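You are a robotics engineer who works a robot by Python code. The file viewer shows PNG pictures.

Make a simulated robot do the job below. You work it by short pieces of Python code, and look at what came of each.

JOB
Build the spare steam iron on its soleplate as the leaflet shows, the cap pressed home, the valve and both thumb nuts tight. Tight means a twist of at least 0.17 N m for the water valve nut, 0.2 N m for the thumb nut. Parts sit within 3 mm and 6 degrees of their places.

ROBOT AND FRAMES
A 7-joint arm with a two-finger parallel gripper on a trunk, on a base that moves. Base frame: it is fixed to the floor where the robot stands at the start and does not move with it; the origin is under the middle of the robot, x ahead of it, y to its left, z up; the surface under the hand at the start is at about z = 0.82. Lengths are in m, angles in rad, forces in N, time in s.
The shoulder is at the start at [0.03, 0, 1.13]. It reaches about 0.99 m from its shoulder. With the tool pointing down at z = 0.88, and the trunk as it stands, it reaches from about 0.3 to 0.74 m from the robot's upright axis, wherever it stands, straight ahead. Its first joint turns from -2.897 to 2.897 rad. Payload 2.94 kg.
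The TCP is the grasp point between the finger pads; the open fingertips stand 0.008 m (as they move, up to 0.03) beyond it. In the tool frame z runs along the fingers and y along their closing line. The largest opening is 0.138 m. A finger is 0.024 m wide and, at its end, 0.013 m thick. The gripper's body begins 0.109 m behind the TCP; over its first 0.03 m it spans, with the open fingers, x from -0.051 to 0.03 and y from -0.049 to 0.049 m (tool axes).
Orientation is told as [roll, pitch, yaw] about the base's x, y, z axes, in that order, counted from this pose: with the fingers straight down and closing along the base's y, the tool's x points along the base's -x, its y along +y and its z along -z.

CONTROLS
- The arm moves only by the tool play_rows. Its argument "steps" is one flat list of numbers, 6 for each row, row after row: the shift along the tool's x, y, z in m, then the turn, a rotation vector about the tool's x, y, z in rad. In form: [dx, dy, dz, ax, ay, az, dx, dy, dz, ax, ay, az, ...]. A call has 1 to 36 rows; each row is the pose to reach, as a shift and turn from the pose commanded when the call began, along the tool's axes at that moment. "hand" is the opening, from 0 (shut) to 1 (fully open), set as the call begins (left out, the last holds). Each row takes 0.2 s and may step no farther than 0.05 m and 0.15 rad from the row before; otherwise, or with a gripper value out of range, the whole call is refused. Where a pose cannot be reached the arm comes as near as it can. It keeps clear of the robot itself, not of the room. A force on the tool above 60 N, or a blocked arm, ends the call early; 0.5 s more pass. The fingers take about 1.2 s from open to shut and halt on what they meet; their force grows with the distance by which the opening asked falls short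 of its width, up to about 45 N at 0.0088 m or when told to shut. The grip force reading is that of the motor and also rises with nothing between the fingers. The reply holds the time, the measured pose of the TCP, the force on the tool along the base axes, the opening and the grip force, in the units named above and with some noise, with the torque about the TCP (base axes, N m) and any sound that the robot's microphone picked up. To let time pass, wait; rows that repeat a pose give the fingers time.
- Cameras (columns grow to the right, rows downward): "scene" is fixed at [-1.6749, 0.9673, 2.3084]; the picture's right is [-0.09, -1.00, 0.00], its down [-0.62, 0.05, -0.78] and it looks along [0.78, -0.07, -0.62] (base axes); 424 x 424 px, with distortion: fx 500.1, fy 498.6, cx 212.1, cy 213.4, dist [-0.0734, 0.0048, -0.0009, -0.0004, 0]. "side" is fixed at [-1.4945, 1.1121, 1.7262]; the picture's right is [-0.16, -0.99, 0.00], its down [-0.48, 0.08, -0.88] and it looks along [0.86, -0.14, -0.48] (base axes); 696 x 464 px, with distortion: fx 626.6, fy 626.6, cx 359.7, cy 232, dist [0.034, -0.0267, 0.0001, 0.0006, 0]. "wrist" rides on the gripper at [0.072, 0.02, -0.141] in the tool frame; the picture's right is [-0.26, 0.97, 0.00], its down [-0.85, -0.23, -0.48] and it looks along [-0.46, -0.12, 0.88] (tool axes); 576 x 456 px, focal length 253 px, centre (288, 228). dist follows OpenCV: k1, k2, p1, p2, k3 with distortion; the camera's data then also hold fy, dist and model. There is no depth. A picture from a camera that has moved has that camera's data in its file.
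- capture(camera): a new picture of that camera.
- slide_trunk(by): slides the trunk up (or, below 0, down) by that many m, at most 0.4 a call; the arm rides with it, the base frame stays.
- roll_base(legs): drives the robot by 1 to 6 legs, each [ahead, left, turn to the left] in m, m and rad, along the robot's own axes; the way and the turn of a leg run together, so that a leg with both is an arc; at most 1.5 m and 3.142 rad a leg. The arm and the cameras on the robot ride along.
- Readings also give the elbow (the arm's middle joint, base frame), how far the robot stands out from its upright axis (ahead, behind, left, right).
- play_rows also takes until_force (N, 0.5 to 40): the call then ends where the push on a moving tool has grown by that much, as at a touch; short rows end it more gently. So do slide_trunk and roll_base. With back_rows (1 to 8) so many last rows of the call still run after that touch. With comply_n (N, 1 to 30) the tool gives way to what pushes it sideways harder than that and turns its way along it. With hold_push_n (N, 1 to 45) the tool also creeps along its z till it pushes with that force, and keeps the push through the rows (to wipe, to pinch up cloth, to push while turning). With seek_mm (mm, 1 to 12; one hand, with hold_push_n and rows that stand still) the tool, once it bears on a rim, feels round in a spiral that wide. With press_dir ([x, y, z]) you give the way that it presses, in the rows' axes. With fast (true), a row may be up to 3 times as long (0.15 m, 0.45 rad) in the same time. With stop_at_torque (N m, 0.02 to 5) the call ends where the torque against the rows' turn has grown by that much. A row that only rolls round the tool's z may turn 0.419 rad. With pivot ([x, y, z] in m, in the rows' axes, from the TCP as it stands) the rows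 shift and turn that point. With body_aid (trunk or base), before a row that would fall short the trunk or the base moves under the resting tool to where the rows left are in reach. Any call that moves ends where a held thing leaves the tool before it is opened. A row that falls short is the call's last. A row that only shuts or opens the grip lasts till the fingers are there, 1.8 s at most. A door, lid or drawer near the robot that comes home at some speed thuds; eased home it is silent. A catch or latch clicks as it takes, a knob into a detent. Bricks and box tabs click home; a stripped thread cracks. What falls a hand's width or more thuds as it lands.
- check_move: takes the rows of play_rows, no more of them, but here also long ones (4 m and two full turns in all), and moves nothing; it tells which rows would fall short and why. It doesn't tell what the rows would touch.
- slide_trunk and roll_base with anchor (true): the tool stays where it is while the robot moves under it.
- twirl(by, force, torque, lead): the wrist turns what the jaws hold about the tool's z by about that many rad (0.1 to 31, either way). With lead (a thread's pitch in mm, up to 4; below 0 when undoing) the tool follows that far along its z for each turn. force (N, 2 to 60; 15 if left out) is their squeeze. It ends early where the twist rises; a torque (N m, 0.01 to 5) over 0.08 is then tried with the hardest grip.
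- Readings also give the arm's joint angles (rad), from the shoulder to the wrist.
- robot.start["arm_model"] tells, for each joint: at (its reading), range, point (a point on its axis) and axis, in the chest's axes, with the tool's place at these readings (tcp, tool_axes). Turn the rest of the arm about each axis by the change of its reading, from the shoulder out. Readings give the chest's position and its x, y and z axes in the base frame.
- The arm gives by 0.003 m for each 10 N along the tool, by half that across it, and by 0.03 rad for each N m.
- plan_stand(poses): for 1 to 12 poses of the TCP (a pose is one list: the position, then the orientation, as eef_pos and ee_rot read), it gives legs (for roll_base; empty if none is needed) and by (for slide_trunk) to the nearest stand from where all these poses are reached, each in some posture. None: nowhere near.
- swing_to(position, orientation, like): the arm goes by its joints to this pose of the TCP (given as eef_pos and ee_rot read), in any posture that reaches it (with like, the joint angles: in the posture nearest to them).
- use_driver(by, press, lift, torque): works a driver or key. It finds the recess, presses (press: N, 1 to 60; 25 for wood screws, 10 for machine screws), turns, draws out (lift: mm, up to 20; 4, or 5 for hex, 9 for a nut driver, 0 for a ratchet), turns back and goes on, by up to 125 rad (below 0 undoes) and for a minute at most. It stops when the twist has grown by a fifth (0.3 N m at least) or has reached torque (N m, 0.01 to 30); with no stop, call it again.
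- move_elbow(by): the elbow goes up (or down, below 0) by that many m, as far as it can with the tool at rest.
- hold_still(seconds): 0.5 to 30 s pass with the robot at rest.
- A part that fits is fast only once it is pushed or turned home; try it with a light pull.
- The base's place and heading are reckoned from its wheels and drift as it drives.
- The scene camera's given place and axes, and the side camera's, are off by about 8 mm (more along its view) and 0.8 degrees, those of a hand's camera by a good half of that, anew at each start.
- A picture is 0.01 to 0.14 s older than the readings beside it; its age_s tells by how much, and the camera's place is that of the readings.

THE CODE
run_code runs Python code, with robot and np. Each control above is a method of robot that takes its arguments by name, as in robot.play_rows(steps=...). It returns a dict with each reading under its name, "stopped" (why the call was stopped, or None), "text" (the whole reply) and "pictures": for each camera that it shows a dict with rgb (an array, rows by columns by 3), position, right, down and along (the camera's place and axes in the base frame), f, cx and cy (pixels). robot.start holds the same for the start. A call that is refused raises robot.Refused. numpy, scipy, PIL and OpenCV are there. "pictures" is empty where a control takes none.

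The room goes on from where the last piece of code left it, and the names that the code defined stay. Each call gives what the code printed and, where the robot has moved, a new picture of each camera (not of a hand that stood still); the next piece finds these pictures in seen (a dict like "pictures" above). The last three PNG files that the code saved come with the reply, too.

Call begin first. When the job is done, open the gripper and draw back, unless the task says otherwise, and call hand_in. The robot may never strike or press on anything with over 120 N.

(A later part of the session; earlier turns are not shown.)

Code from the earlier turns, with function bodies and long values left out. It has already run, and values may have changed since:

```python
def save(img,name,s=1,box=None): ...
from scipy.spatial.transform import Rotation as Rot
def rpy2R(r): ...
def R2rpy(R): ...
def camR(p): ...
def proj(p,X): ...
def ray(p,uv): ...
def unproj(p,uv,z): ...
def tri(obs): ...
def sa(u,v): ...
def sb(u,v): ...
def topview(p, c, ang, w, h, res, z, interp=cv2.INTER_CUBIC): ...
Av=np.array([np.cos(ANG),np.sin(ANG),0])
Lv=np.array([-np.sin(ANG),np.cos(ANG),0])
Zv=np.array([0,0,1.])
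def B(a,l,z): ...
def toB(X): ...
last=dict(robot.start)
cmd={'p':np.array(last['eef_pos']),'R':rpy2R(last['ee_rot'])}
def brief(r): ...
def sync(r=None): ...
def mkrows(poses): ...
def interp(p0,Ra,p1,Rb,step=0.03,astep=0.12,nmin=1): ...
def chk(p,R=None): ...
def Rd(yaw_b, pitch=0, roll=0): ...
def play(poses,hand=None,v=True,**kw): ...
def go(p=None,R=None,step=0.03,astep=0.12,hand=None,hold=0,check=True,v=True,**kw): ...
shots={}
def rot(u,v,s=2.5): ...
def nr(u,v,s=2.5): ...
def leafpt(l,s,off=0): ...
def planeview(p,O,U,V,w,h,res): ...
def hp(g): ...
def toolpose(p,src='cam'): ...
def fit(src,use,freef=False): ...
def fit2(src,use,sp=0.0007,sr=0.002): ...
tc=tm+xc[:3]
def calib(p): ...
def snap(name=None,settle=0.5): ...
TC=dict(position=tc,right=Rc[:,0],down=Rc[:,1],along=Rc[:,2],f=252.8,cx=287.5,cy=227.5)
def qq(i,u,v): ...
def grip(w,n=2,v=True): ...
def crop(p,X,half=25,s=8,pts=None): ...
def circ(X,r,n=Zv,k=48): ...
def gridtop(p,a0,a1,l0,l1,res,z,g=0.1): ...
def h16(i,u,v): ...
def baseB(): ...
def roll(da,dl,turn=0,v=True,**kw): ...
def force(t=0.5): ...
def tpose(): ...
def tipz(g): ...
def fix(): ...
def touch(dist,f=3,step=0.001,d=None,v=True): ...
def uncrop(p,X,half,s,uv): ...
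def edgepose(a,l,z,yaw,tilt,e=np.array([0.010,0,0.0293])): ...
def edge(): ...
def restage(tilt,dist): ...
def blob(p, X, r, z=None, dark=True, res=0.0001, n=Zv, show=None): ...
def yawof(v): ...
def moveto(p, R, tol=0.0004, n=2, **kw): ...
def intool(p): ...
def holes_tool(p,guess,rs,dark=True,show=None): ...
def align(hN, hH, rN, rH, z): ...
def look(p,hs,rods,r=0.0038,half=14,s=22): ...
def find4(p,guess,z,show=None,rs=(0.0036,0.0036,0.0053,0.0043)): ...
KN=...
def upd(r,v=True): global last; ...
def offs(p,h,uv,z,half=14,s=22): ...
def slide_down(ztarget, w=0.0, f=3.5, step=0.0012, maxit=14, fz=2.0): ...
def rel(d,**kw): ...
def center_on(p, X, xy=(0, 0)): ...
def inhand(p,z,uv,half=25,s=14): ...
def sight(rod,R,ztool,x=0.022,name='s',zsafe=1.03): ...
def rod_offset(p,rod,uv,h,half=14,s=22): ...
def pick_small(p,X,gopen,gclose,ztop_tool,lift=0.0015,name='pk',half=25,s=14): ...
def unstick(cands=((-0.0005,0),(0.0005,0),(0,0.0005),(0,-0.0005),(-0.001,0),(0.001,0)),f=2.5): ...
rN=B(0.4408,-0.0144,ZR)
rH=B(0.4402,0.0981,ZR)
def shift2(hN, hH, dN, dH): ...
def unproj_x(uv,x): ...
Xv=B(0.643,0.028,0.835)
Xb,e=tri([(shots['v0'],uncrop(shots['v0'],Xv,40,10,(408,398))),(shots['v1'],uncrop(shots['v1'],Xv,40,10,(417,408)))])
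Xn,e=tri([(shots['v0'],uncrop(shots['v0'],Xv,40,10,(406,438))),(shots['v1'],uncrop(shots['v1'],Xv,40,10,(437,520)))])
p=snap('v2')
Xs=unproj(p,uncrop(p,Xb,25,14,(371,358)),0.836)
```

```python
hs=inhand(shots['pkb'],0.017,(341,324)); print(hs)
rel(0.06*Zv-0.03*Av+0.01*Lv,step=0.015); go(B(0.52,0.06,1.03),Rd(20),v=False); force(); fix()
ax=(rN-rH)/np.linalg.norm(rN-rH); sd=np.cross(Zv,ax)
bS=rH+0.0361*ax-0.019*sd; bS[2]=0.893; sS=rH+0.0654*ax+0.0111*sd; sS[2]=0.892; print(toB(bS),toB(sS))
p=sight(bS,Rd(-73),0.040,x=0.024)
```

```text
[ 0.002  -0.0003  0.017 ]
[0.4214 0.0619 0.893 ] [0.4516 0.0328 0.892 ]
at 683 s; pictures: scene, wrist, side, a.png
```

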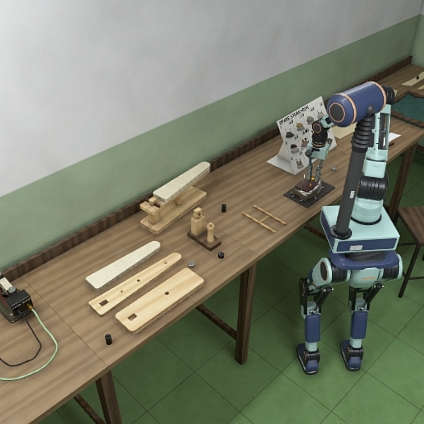

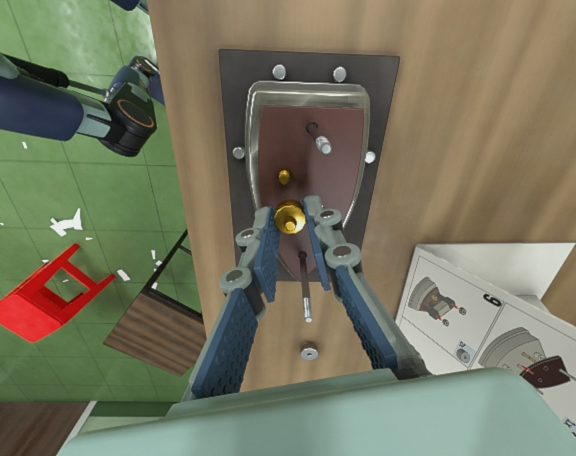

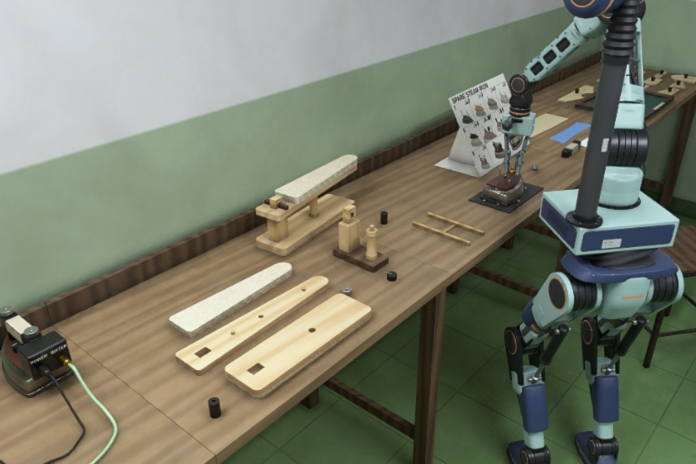

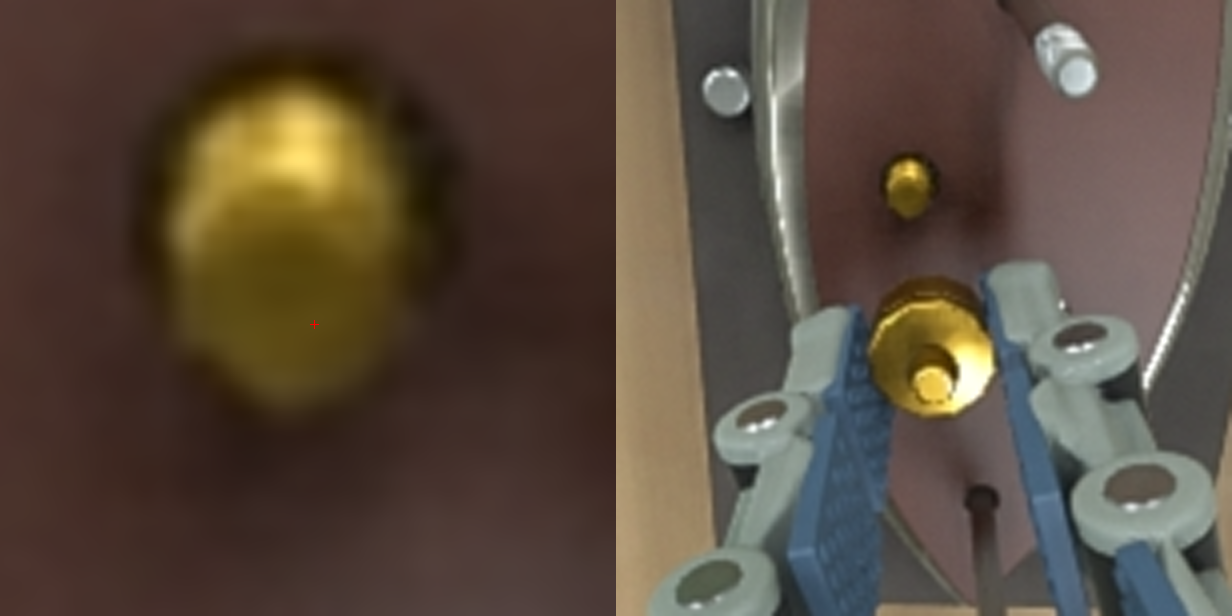

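```python
rel(rod_offset(p,bS,(288,316),hs),step=0.006); rel(-0.003*Zv)
r=touch(0.014,f=3,step=0.0006); p=snap('s2'); print(last['mean force'],toB(p['tp']),toB(p['eef_pos']),toB(cmd['p']))
print(last['text'])
save(crop(intool(p),hs,50,8),'a.png')
```

```text
rod in tool [0.024  0.0011 0.041 ] world [0.4205 0.0622 0.893 ]
no touch, at [0.4222 0.0591 0.9188] F [-0.1, -2.7, -0.6] M [-0.04, 0.0, 0.0] gap 0.0227 []
[-0.05, -2.2, -0.61] [0.4222 0.0591 0.9189] [0.4207 0.0599 0.9188] [0.4233 0.0604 0.916 ]
time: 690.5
eef_pos: [0.2838, 0.3163, 0.9188]
ee_rot: [-0.003, 0.0, -0.574]
wrist_force: [0.6, -1.9, -1.2]
mean force: [-0.05, -2.2, -0.61]
moment: [-0.09, 0.01, -0.02]
finger_gap: 0.0227
grip_force: 34.1
joint angles: [0.241, 0.464, 0.667, 2.15, -0.468, 0.674, 1.325]
elbow: [0.0969, 0.1649, 1.4474]
trunk travel left (down, up): [-0.356, 0.098]
robot x, y, heading: [-0.1176, 0.1897, -0.004]
stands out: [0.457, 0.283, 0.285, 0.283]
chest position: [-0.1181, 0.1894, 1.1355]
chest axes: [[1.0, 0.0005, 0.0], [-0.0005, 1.0, 0.0002], [0.0, -0.0002, 1.0]]
at 690 s; pictures: scene, wrist, side, a.png
```

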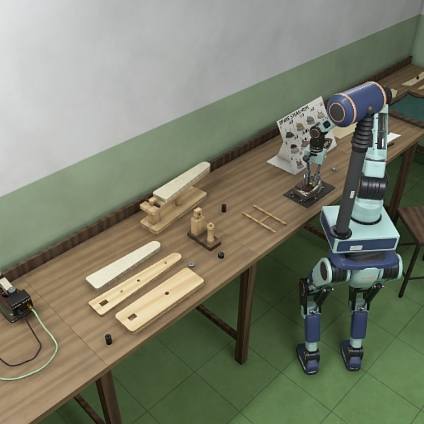

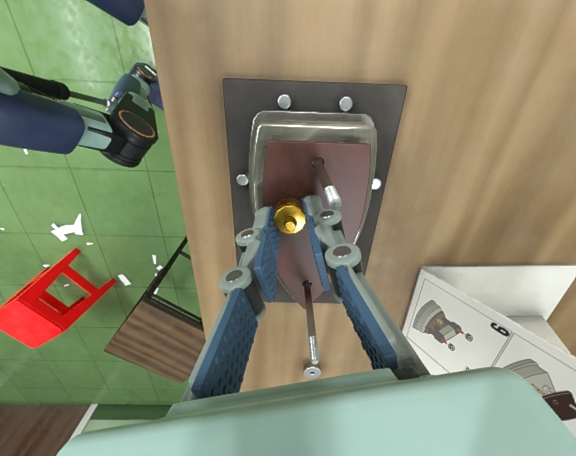

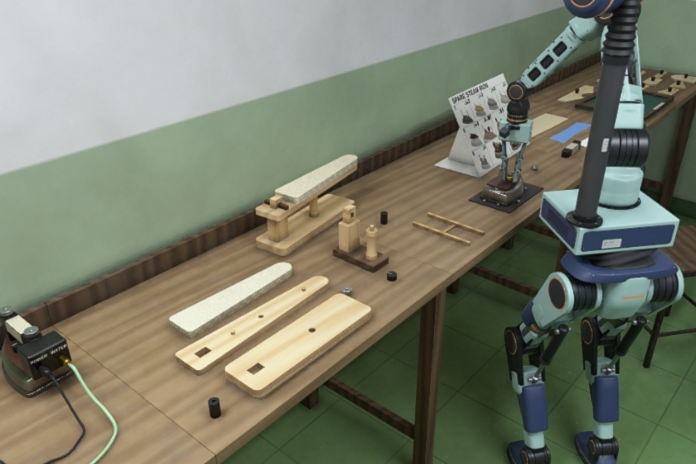

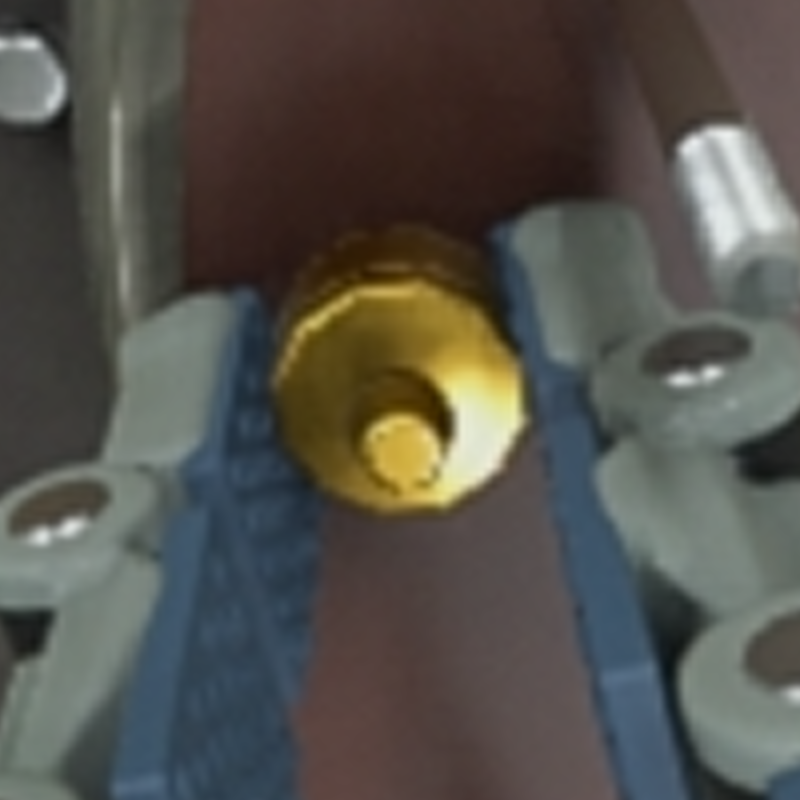

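```python
def relax(n=3,th=0.8):
    for i in range(n):
        F=force(0.6); lat=np.array([F[0],F[1],0])
        if np.linalg.norm(lat)<th: break
        rel(lat*0.00016,check=False)
    return F
print(relax())
r=touch(0.008,f=3,step=0.0004); print(relax()); p=snap('s2'); print(last['mean force'],toB(p['tp']),toB(p['eef_pos']),toB(cmd['p']))
```

```text
[ 0.21 -0.28 -0.72]
TOUCH stopped in row 2: the force on the tool  at [0.4211 0.0596 0.9169] F [-0.5, -1.3, -0.3] M [0.0, -0.02, 0.0] gap 0.0227 []
[-0.15 -0.69 -0.33]
[-0.23, -0.12, 0.25] [0.4211 0.0596 0.9169] [0.4215 0.0597 0.9178] [0.4227 0.06   0.9142]
at 696 s; pictures: scene, wrist, side
```

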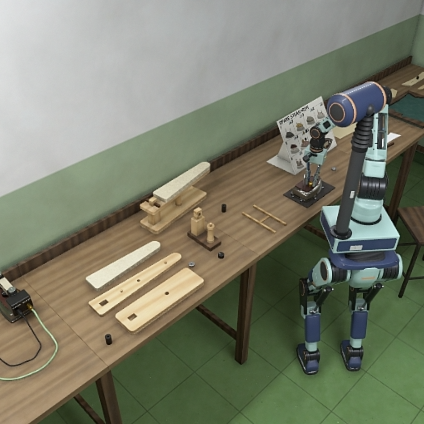

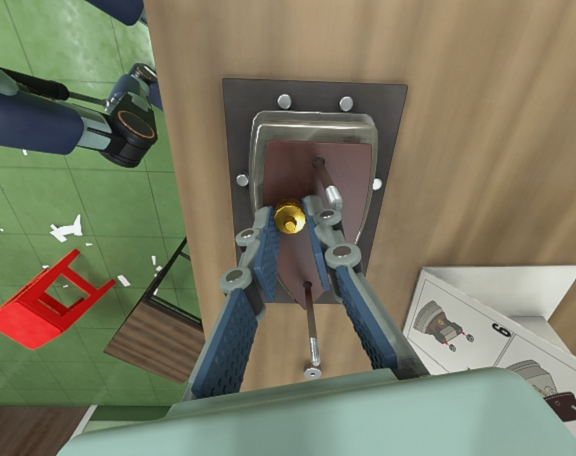

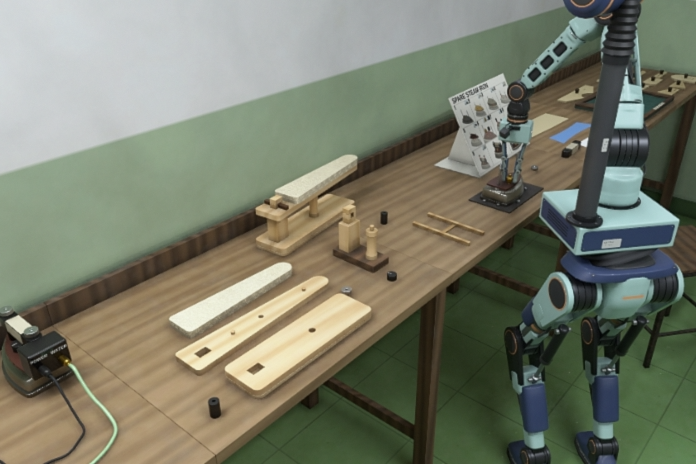

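```python
rel(-0.0012*Zv,check=False,step=0.0006); print(force(0.8),toB(tpose()[0]))
def heading(R=None):
    R=cmd['R'] if R is None else R; return yawof(-R[:,0])
def turn(ang,piv,dz=0.0,astep=0.08,torque=None,v=True):
    # ang>0: clockwise seen from above, about the tool point piv
    p0,Ra=cmd['p'].copy(),cmd['R'].copy(); c=p0+Ra@np.array([piv[0],piv[1],0]); n=max(1,int(np.ceil(abs(ang)/astep)))
    def pose(a):
        R=Ra@Rot.from_euler('z',a).as_matrix(); return c-R@np.array([piv[0],piv[1],0])-Zv*dz*a/ang,R
    h0=heading(tpose()[1]); ps=[pose(ang*k/n) for k in range(1,n+1)]
    kw={} if torque is None else dict(stop_at_torque=torque)
    for i in range(0,n,36):
        ch=ps[i:i+36]; r=upd(robot.play_rows(steps=mkrows(ch),**kw),False)
        if r['stopped']:
            a=np.radians((h0-heading(tpose()[1])+180)%360-180); cmd['p'],cmd['R']=pose(a); break
        cmd['p'],cmd['R']=ch[-1]
    if v: print('turn -> head %.1f'%heading(),'z',r['eef_pos'][2],'F',r['wrist_force'],'M',r['moment'],'gap',r['finger_gap'],r['grip_force'],r['stopped'])
    return r
for k in range(3):
    r=turn(np.radians(28),hs,dz=0.0001,astep=0.04,torque=0.12); print('   ',relax(1,1.5))
    if r['stopped']: break
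p=snap('s3'); print(toB(p['tp'])); save(p['rgb'],'a.png',2)
```

```text
[-0.06 -0.07  2.72] [0.4211 0.0596 0.9169]
turn -> head -101.0 z 0.9174 F [0.7, 0.8, 0.1] M [-0.03, 0.0, 0.02] gap 0.0227 34.5 None
    [-0.23  0.42 -0.22]
turn -> head -129.0 z 0.9163 F [-3.1, -0.4, 3.4] M [-0.03, -0.03, 0.07] gap 0.0227 33.9 None
    [-2.13 -0.31  3.05]
turn -> head -157.0 z 0.9164 F [-0.3, 0.9, 6.0] M [-0.03, 0.02, 0.04] gap 0.0227 34.6 None
    [-0.56  1.11  5.25]
[0.4185 0.0602 0.9176]
at 708 s; pictures: scene, wrist, side, a.png
```

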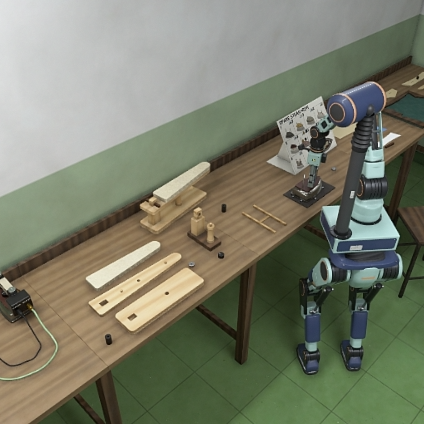

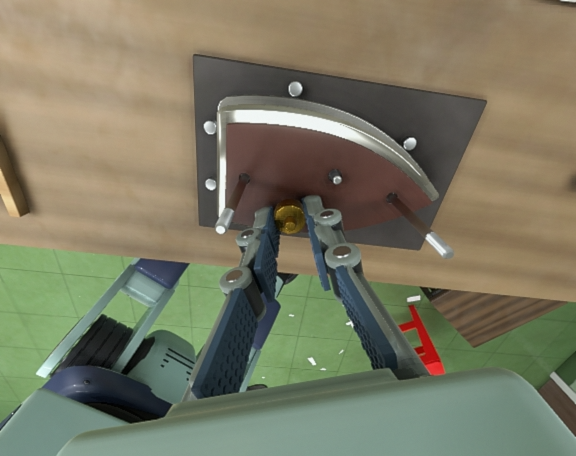

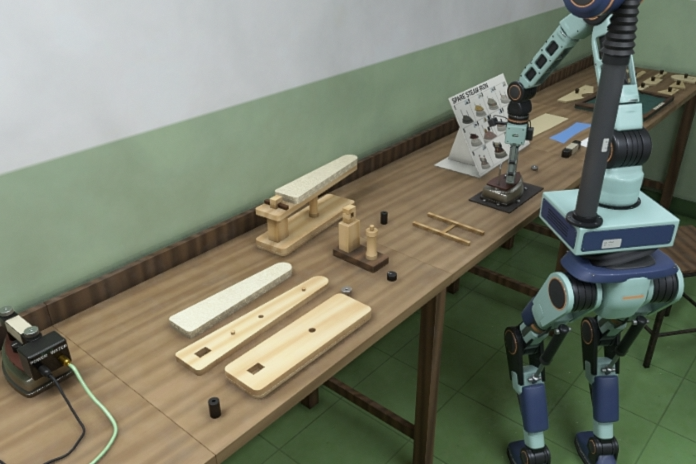

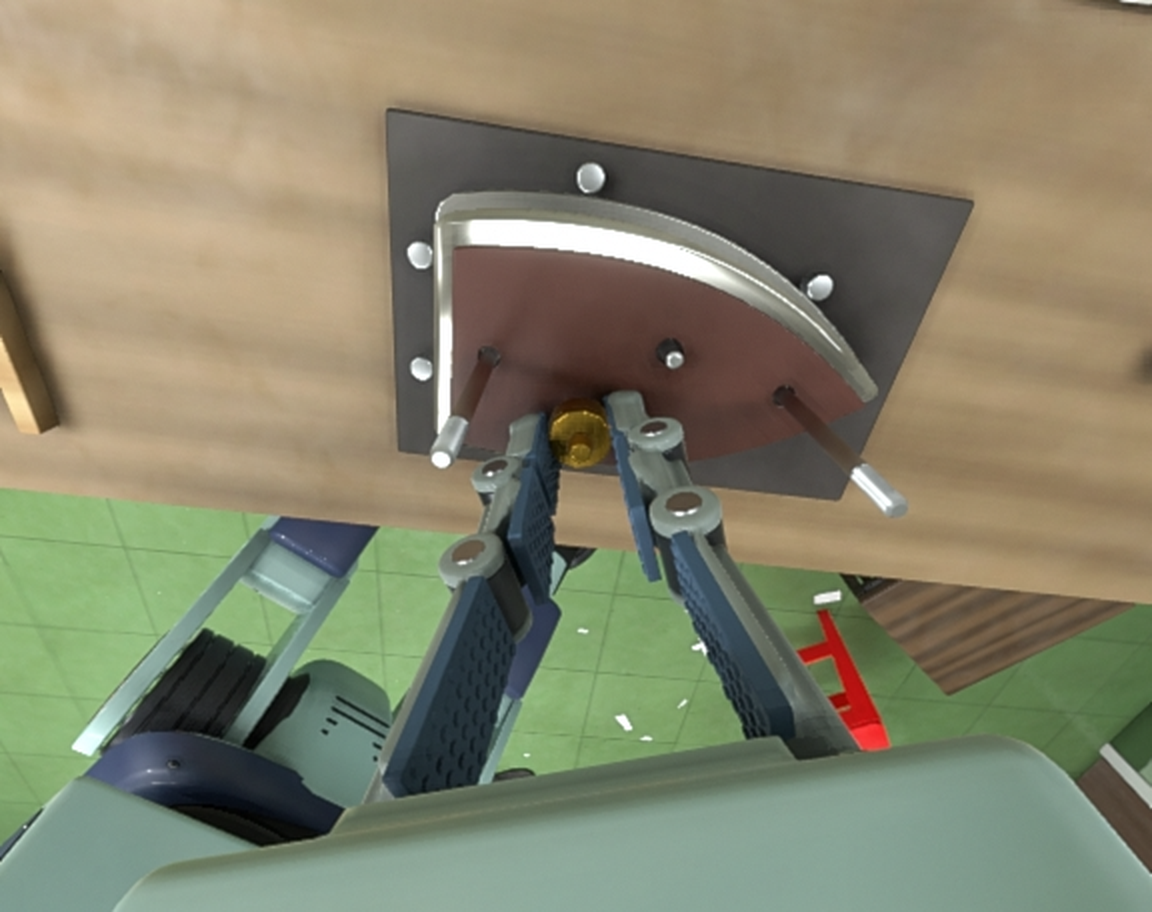

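```python
for k in range(3):
    rel(0.001*Zv,check=False,step=0.0005); F=force(0.8); print(F,tpose()[0][2],last['eef_pos'][2])
    if F[2]<-2: break
```

```text
[-2.43  1.07  2.84] 0.9175974383657667 0.9164
[-2.13  3.23 -2.55] 0.9176547963131312 0.9164
at 711 s; pictures: scene, wrist, side
```

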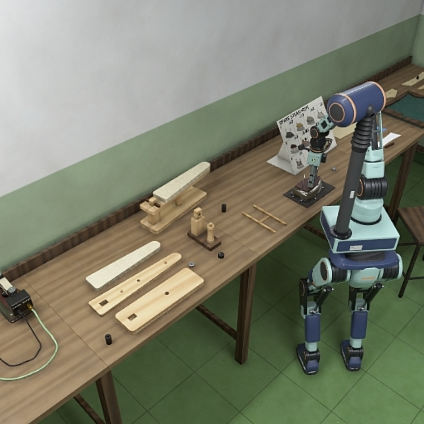

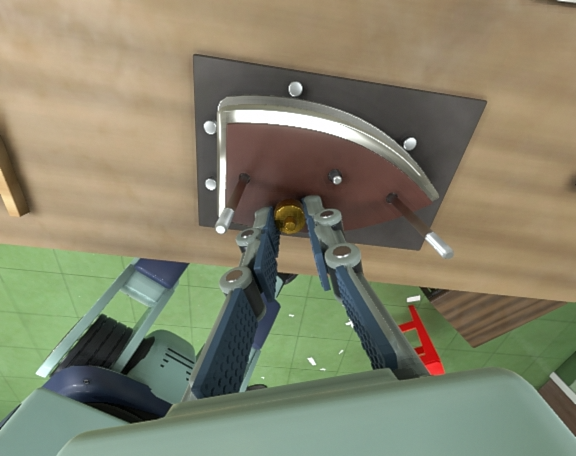

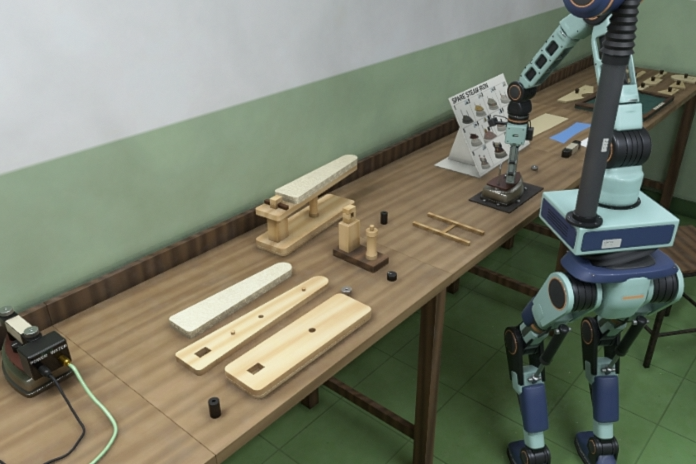

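```python
rel(-0.0006*Zv,check=False); print(relax())
grip(0.031,v=False)
rel(cmd['R']@np.array([hs[0],hs[1],0]),check=False)
turn(np.radians(-90),(0,0),astep=0.12); p=snap('s4')
print(robot.twirl.__doc__)
r=robot.twirl(by=1.5,force=15,torque=0.24,lead=1.0); upd(r); print(r['text'])
p=snap('s5'); print(heading(p['tR']),toB(p['tp']))
save(np.hstack([crop(intool(shots[k]),np.array([0,0,0.017]),30,12,[np.array([0,0,0.017])]) for k in ('s4','s5')]),'a.png')
```

```text
[-0.59  0.55 -0.2 ]
turn -> head -67.0 z 0.9182 F [-0.3, -0.2, -1.0] M [0.01, 0.05, -0.01] gap 0.031 0.1 None
None
t=725.6 B [0.4203 0.0609 0.9171] rpy [-0.002 -0.005 -1.969] F [0.5, 0.4, 0.1] M [0.03, 0.03, 0.01] gap 0.0348 gf 0.6 stop: None
   > mean force: [0.19, -0.14, 0.17]
   > fingers rolled: 1.501
   > strokes: 2
time: 725.6
eef_pos: [0.2828, 0.3168, 0.9171]
ee_rot: [-0.002, -0.005, -1.969]
wrist_force: [0.5, 0.4, 0.1]
mean force: [0.19, -0.14, 0.17]
moment: [0.03, 0.03, 0.01]
finger_gap: 0.0348
grip_force: 0.6
joint angles: [-0.248, 0.382, 0.101, 2.154, -0.068, 0.611, 2.367]
elbow: [0.0735, 0.2358, 1.457]
trunk travel left (down, up): [-0.356, 0.097]
robot x, y, heading: [-0.1176, 0.1897, -0.004]
stands out: [0.47, 0.283, 0.286, 0.283]
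chest position: [-0.1175, 0.1887, 1.136]
chest axes: [[1.0, 0.0006, 0.0], [-0.0006, 1.0, 0.0], [0.0, 0.0, 1.0]]
fingers rolled: 1.501
strokes: 2
-152.83270505751616 [0.4215 0.0613 0.9183]
at 726 s; pictures: scene, wrist, side, a.png
```

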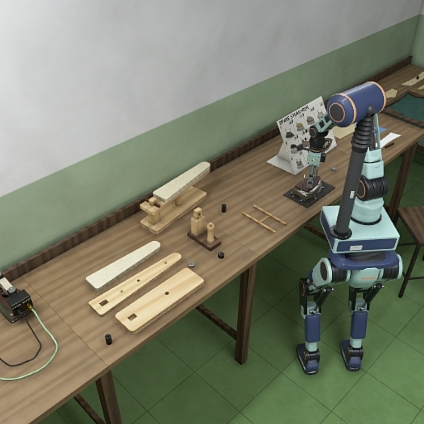

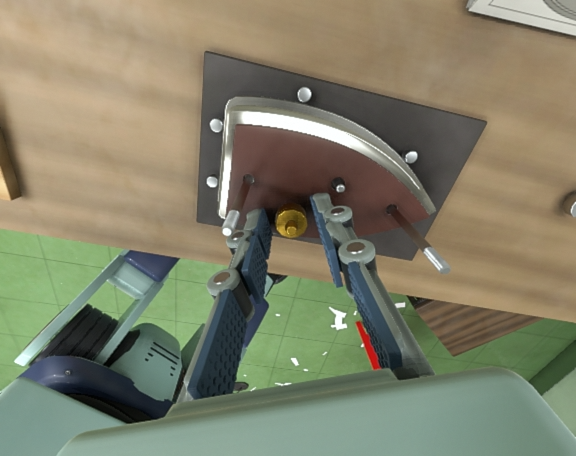

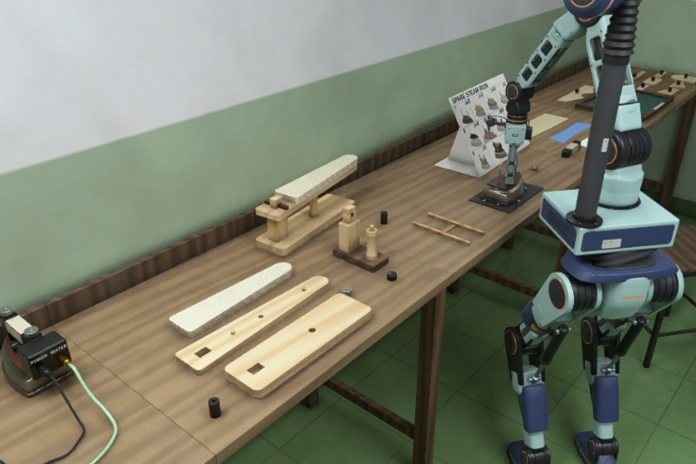

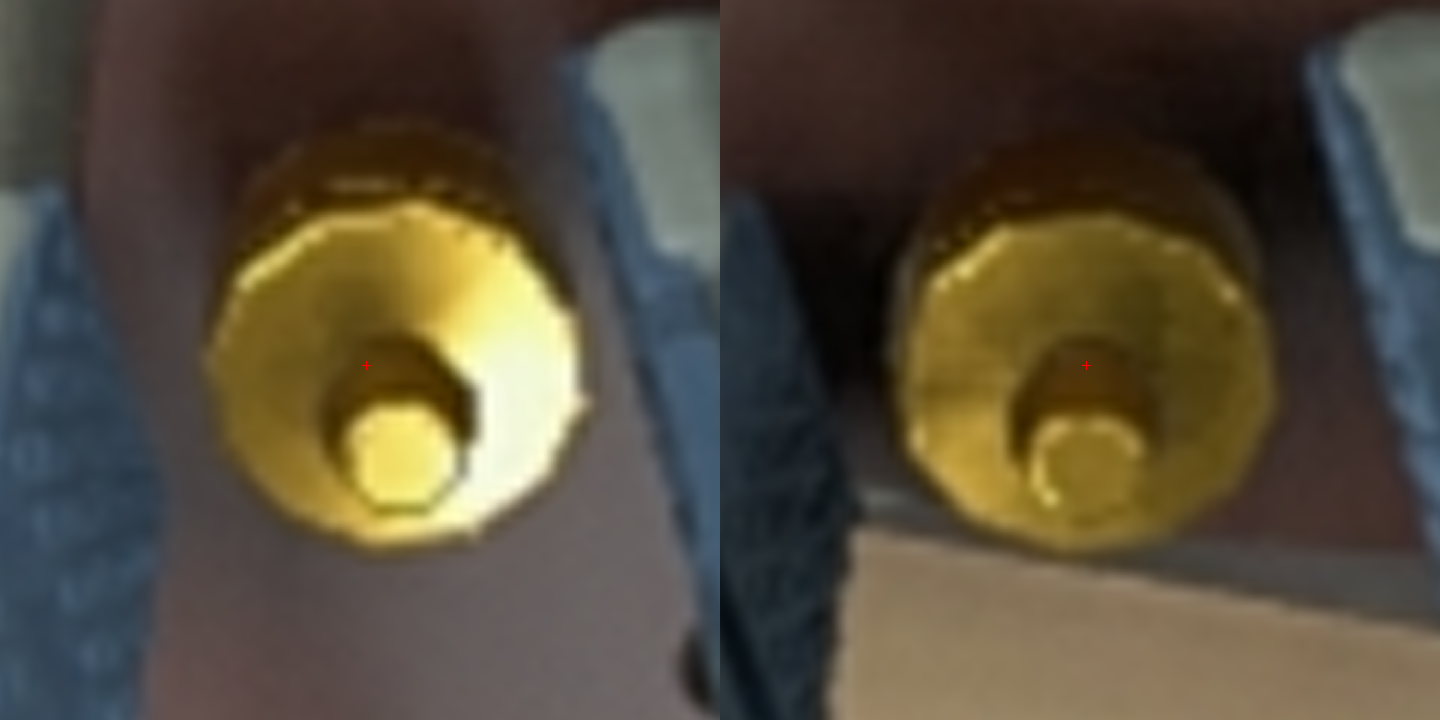

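```python
def after_twirl(r,lead):
    force(); tp,tR=tpose(); h=np.radians((heading()-heading(tR)+180)%360-180)
    cmd['R']=cmd['R']@Rot.from_euler('z',h).as_matrix(); cmd['p']=cmd['p']-Zv*lead*1e-3*r['fingers rolled']/(2*np.pi)
after_twirl(r,1.0)
turn(np.radians(heading()-(-70)),(0,0),astep=0.12)
rel(cmd['R']@np.array([0.0,0.0009,0]),check=False)
for k in range(4):
    r=robot.twirl(by=1.55,force=15,torque=0.24,lead=1.0); upd(r); after_twirl(r,1.0)
    extra=[l for l in r['text'].split('\n') if not l.startswith(KN+('fingers rolled','strokes'))]
    if r['stopped'] or extra or r['fingers rolled']<1.5: break
    turn(np.radians(heading()-(-70)),(0,0),astep=0.12)
p=snap('s5'); print(heading(p['tR']),toB(p['tp']))
save(crop(intool(p),np.array([0,0,0.017]),30,12,[np.array([0,0,0.017])]),'a.png')
```

```text
turn -> head -70.0 z 0.9167 F [-0.5, -1.1, -0.2] M [0.02, 0.02, 0.0] gap 0.0348 0.1 None
t=736.8 B [0.4201 0.0624 0.9169] rpy [ 0.    -0.005 -2.078] F [0.7, 0.1, 1.3] M [0.03, 0.0, 0.01] gap 0.0342 gf 0.0 stop: None
   > mean force: [0.02, 0.23, -0.44]
   > fingers rolled: 1.553
   > strokes: 2
turn -> head -70.0 z 0.917 F [-0.1, 0.7, -0.3] M [0.02, 0.03, 0.03] gap 0.0342 0.0 None
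t=746.7 B [0.4202 0.0624 0.9164] rpy [ 0.001 -0.006 -2.072] F [0.2, -0.6, -0.1] M [-0.01, 0.01, 0.01] gap 0.0342 gf 0.4 stop: None
   > mean force: [-0.07, -0.14, -0.19]
   > fingers rolled: 1.553
   > strokes: 2
turn -> head -70.0 z 0.9171 F [0.2, 1.2, -0.4] M [-0.02, -0.04, 0.03] gap 0.0342 0.3 None
t=756.6 B [0.42   0.0622 0.9167] rpy [-0.001 -0.002 -2.067] F [-0.1, -0.9, -0.3] M [-0.02, -0.01, -0.01] gap 0.0342 gf 0.1 stop: None
   > mean force: [-0.1, 0.38, 0.01]
   > fingers rolled: 1.553
   > strokes: 2
turn -> head -70.0 z 0.9158 F [-0.5, -0.2, -0.8] M [-0.01, 0.01, -0.01] gap 0.034 0.1 None
t=766.8 B [0.4197 0.0618 0.9172] rpy [ 0.    -0.006 -2.073] F [0.7, -0.3, -0.1] M [0.0, 0.0, 0.01] gap 0.0344 gf 0.2 stop: None
   > mean force: [0.04, 0.1, -0.59]
   > fingers rolled: 1.553
   > strokes: 2
turn -> head -70.0 z 0.9163 F [-0.3, -0.1, -0.3] M [0.04, -0.03, 0.03] gap 0.0338 0.1 None
-69.93173745145916 [0.4212 0.0618 0.9157]
at 771 s; pictures: scene, wrist, side, a.png
```

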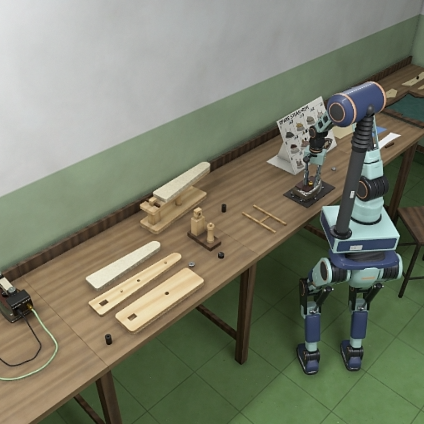

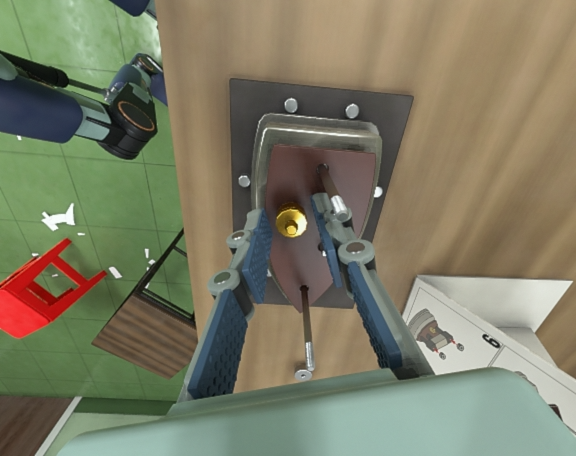

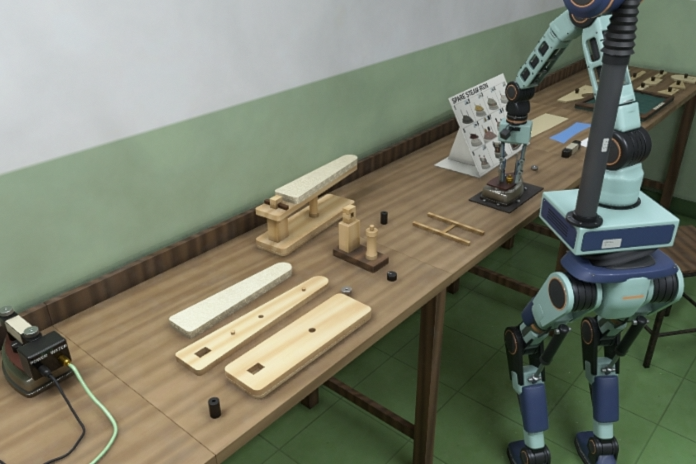

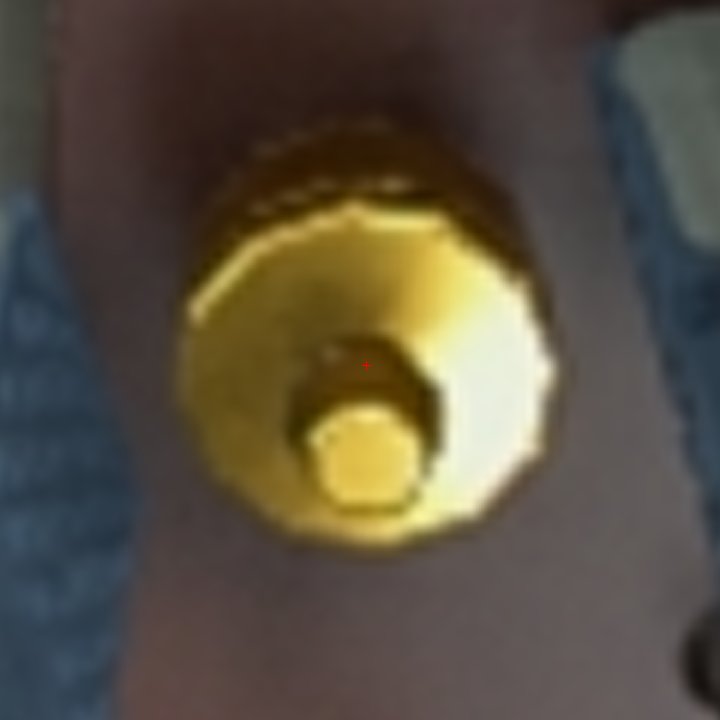

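```python
def strokes(n,h0,torque,by=1.55,lead=1.0):
    for k in range(n):
        r=robot.twirl(by=by,force=15,torque=torque,lead=lead); upd(r,False); after_twirl(r,lead)
        extra=[l for l in r['text'].split('\n') if not l.startswith(KN+('fingers rolled','strokes'))]
        if r['stopped'] or extra or r['fingers rolled']<by-0.05: print(r['text']); return r
        turn(np.radians((heading()-h0+180)%360-180),(0,0),astep=0.12)
r=strokes(7,-70,0.24)
p=snap('s6'); print(heading(p['tR']),toB(p['tp']))
save(crop(intool(p),np.array([0,0,0.017]),30,12,[np.array([0,0,0.017])]),'a.png')
```

```text
! 777.0 fingers rolled: 1.553
   ! 777.0 strokes: 2
turn -> head -70.0 z 0.918 F [0.7, -0.1, 0.2] M [-0.04, 0.01, 0.0] gap 0.0338 0.1 None
   ! 786.9 fingers rolled: 1.553
   ! 786.9 strokes: 2
turn -> head -70.0 z 0.9179 F [0.0, 0.3, 0.1] M [-0.01, 0.0, 0.0] gap 0.0338 0.0 None
   ! 796.5 fingers rolled: 1.553
   ! 796.5 strokes: 2
turn -> head -70.0 z 0.9164 F [0.1, -0.9, 0.4] M [0.01, -0.01, 0.03] gap 0.0338 0.1 None
   ! 806.1 fingers rolled: 1.553
   ! 806.1 strokes: 2
turn -> head -70.0 z 0.9149 F [-0.4, -0.6, 0.0] M [0.0, 0.03, -0.01] gap 0.0338 0.3 None
   ! 816.1 fingers rolled: 1.553
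   ! 816.1 strokes: 2
turn -> head -70.0 z 0.9159 F [-0.4, 0.1, -1.7] M [-0.03, 0.01, -0.03] gap 0.0341 0.1 None
   ! 825.9 fingers rolled: 1.553
   ! 825.9 strokes: 2
turn -> head -70.0 z 0.9147 F [-0.1, 0.0, 1.0] M [-0.01, 0.01, -0.01] gap 0.0341 0.0 None
   ! 835.9 fingers rolled: 1.553
   ! 835.9 strokes: 2
turn -> head -70.0 z 0.9161 F [0.0, -0.1, -0.4] M [0.03, 0.0, -0.03] gap 0.0344 0.3 None
-70.34291939792382 [0.4194 0.0616 0.9158]
at 840 s; pictures: scene, wrist, side, a.png
```

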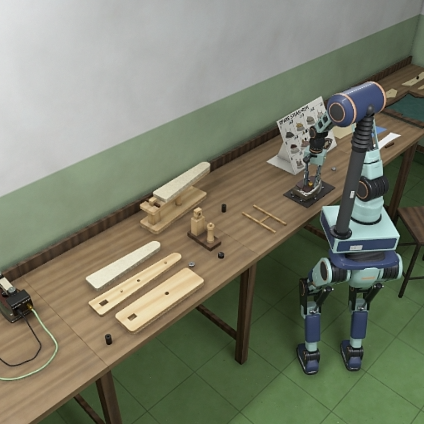

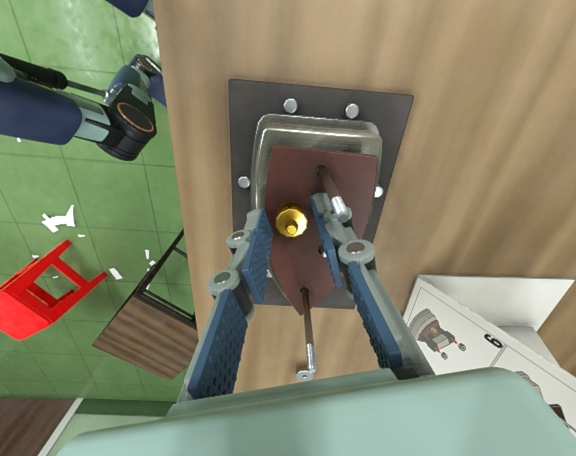

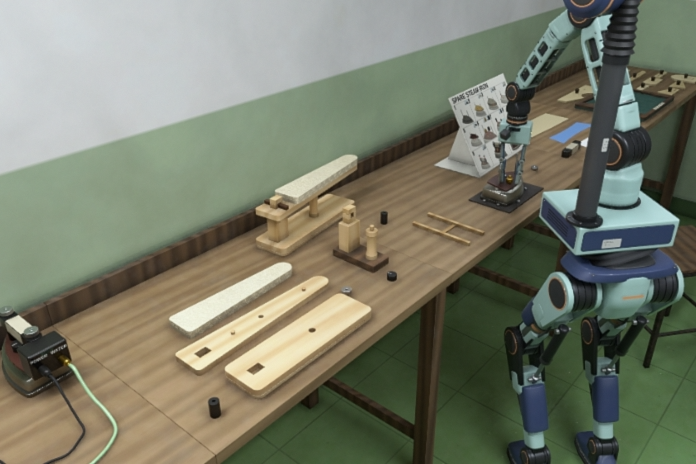

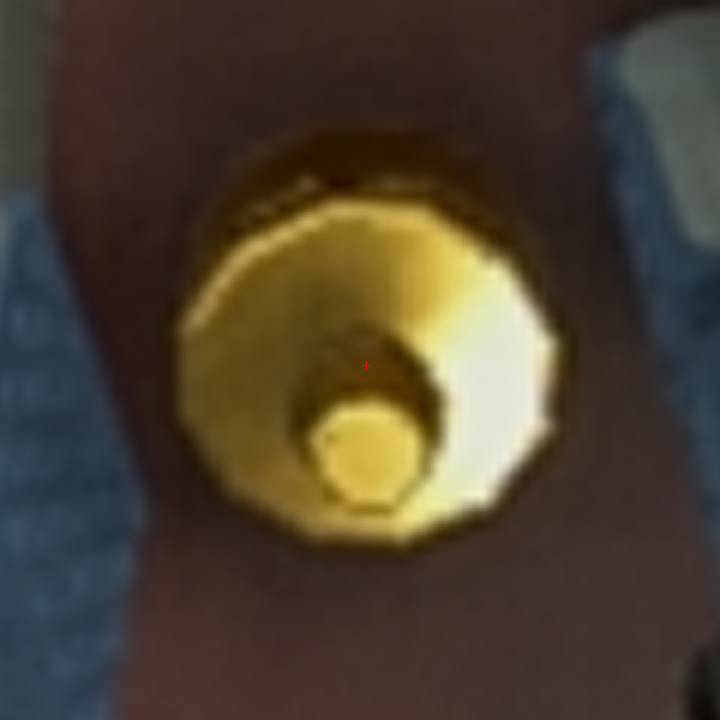

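```python
KN=KN+('fingers rolled','strokes:')
r=strokes(4,-70,0.24)
p=snap('s7'); print(heading(p['tR']),toB(p['tp']))
save(np.hstack([crop(intool(shots[k]),np.array([0,0,0.017]),110,3) for k in ('s4','s6','s7')]),'a.png')
```

```text
turn -> head -70.0 z 0.9153 F [-0.2, 0.8, 0.8] M [0.02, -0.01, -0.02] gap 0.0344 0.1 None
turn -> head -70.0 z 0.9159 F [0.0, -0.5, 0.6] M [0.01, 0.03, 0.01] gap 0.0344 0.0 None
turn -> head -70.0 z 0.9153 F [0.2, 0.1, 1.9] M [0.01, -0.04, 0.01] gap 0.0344 0.0 None
   ! 883.0 stopped: the twist at the wrist rose to the torque asked for
time: 883.0
eef_pos: [0.2819, 0.3173, 0.9155]
ee_rot: [0.004, -0.008, -1.82]
wrist_force: [0.2, 0.3, 1.0]
mean force: [-0.16, 0.22, 0.27]
moment: [0.01, 0.03, 0.02]
finger_gap: 0.0344
grip_force: 0.0
joint angles: [-0.686, 0.412, -0.396, 2.159, 0.255, 0.618, 1.93]
elbow: [0.0555, 0.2901, 1.4556]
trunk travel left (down, up): [-0.357, 0.097]
robot x, y, heading: [-0.1176, 0.1897, -0.004]
stands out: [0.458, 0.283, 0.286, 0.283]
chest position: [-0.1175, 0.1886, 1.1364]
chest axes: [[1.0, 0.0006, 0.0], [-0.0006, 1.0, 0.0], [0.0, 0.0, 1.0]]
fingers rolled: 1.1
strokes: 3
stopped: the twist at the wrist rose to the torque asked for
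-144.31135533745916 [0.4213 0.0617 0.9161]
at 884 s; pictures: scene, wrist, side, a.png
```

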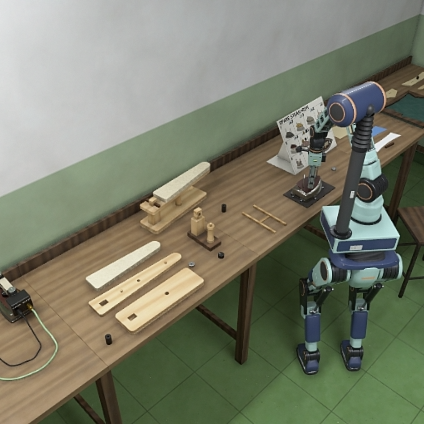

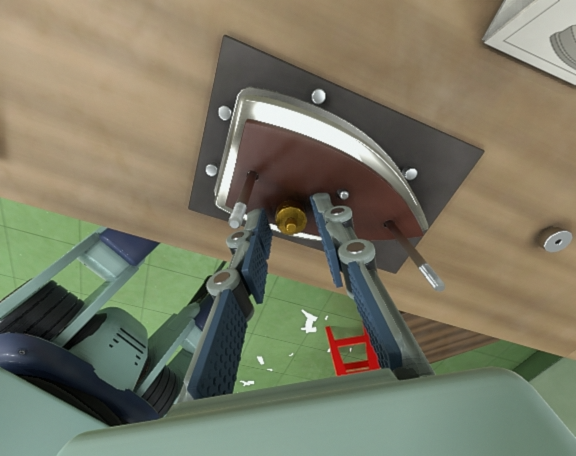

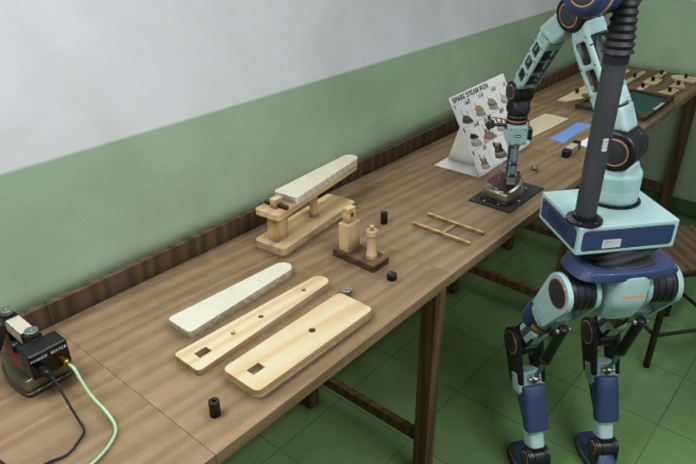

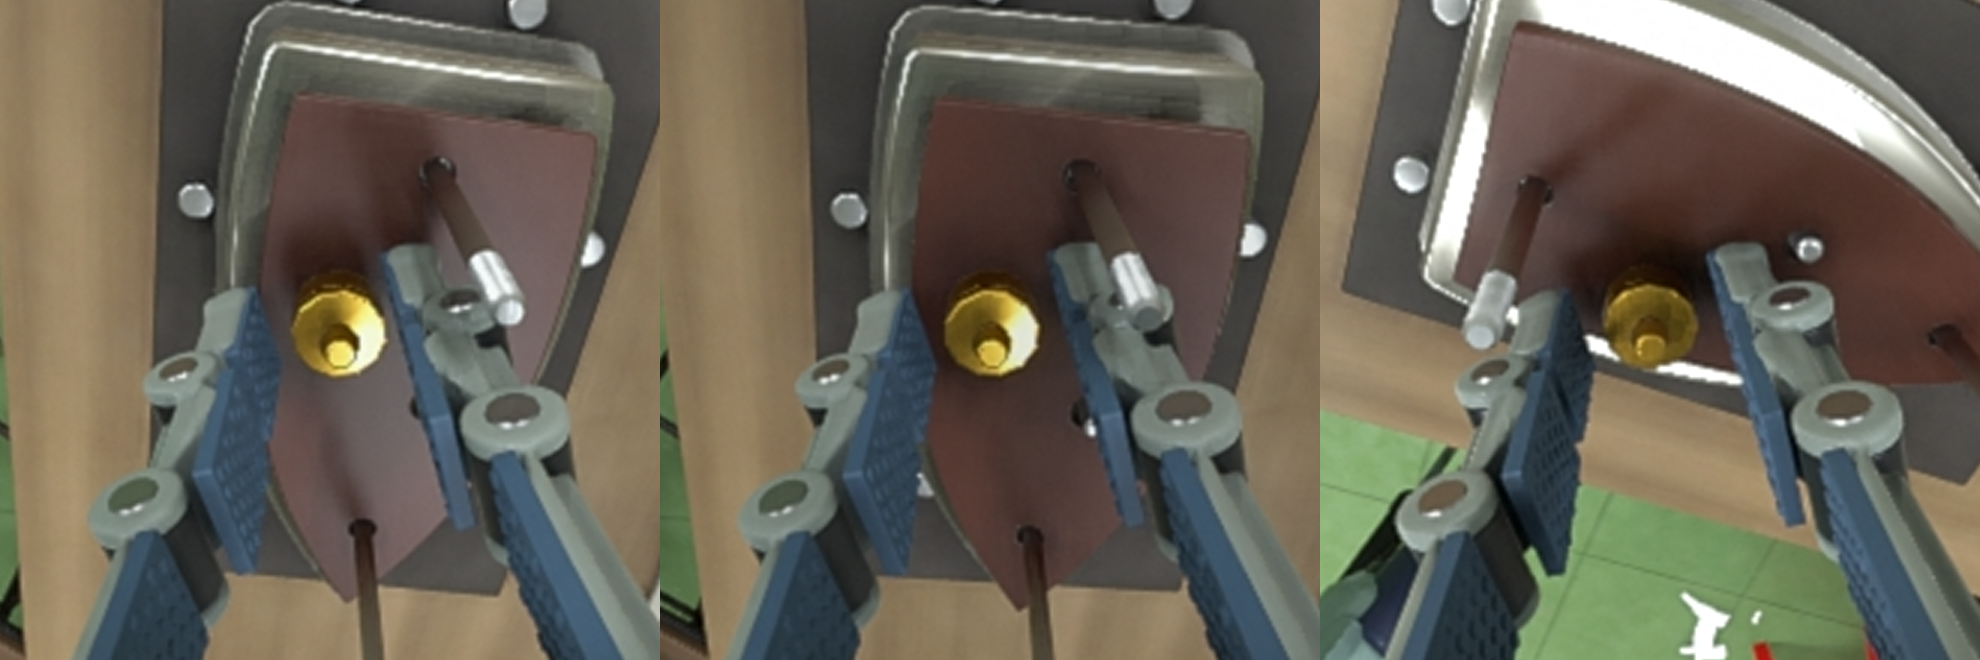

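```python
def moment(n=6):
    Ms=[];Fs=[]
    for i in range(n):
        force(0.5); Ms.append(last['moment']);Fs.append(last['mean force'])
    return np.mean(Ms,0),np.mean(Fs,0)
def torque_test(width,target,step=0.01,maxn=20):
    M0,F0=moment(); grip(width-0.012,n=3,v=False); relax(3,1.0); M1,F1=moment(4); h0=heading(tpose()[1]); print('gripped',last['finger_gap'],last['grip_force'],M0,M1,F1)
    tot=0
    for k in range(maxn):
        turn(step,(0,0),v=False); tot+=step; Mk,Fk=moment(4); print('  %.3f rad  Mz %.3f'%(tot,Mk[2]-M0[2]),'F',Fk.round(1),'gap',last['finger_gap'],'head %.1f'%(h0-heading(tpose()[1])))
        if Mk[2]-M0[2]>=target: break
    return Mk[2]-M0[2]
turn(np.radians(-30),(0,0),astep=0.12); snap('t0')
torque_test(0.0227,0.24,step=0.008); 
grip(0.034,v=False); snap('t1')
save(np.hstack([crop(intool(shots[k]),np.array([0,0,0.017]),30,12) for k in ('t0','t1')]),'a.png')
```

```text
turn -> head -114.3 z 0.9154 F [-0.2, -1.0, 1.7] M [0.02, -0.03, -0.04] gap 0.0344 0.1 None
gripped 0.0227 44.8 [ 0.0017 -0.0583 -0.005 ] [ 0.0225 -0.0425  0.03  ] [ 1.2275  0.3    -0.055 ]
  0.008 rad  Mz 0.008 F [ 1.2  0.7 -0. ] gap 0.0227 head -0.0
  0.016 rad  Mz 0.043 F [0.3 0.1 0.1] gap 0.0227 head 0.2
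  0.024 rad  Mz 0.010 F [-0.6 -0.1 -3.2] gap 0.0227 head 0.9
  0.032 rad  Mz 0.035 F [-0.8 -0.4 -3.4] gap 0.0227 head 1.5
  0.040 rad  Mz 0.073 F [ 2.1 -0.8 -3.1] gap 0.0227 head 2.0
  0.048 rad  Mz 0.052 F [ 0.4 -2.5 -2.7] gap 0.0227 head 2.3
  0.056 rad  Mz 0.050 F [ 0.4 -2.8 -2.7] gap 0.0227 head 2.9
  0.064 rad  Mz 0.018 F [-0.3 -0.4 -3. ] gap 0.0227 head 3.3
  0.072 rad  Mz 0.042 F [-0.7 -0.3 -3.3] gap 0.0227 head 3.8
  0.080 rad  Mz 0.025 F [-0.7 -0.1 -3.3] gap 0.0227 head 4.2
  0.088 rad  Mz 0.055 F [-0.7 -0.4 -3.2] gap 0.0227 head 4.8
  0.096 rad  Mz 0.183 F [-0.6 -0.4 -3.2] gap 0.0227 head 4.9
  0.104 rad  Mz 0.200 F [-0.7 -0.5 -3.2] gap 0.0227 head 5.2
  0.112 rad  Mz 0.188 F [-0.4 -0.4 -0.2] gap 0.0227 head 5.9
  0.120 rad  Mz 0.183 F [ 2.3 -0.7 -3.1] gap 0.0227 head 6.2
  0.128 rad  Mz 0.203 F [ 0.  -0.1 -0.5] gap 0.0227 head 6.5
  0.136 rad  Mz 0.152 F [-0.6 -0.2 -3.2] gap 0.0227 head 7.4
  0.144 rad  Mz 0.168 F [-0.3 -0.4 -3.2] gap 0.0227 head 7.5
  0.152 rad  Mz 0.150 F [-0.8 -0.2 -3.1] gap 0.0227 head 8.0
  0.160 rad  Mz 0.170 F [-2.8  0.  -3. ] gap 0.0227 head 8.2
at 945 s; pictures: scene, wrist, side, a.png
```

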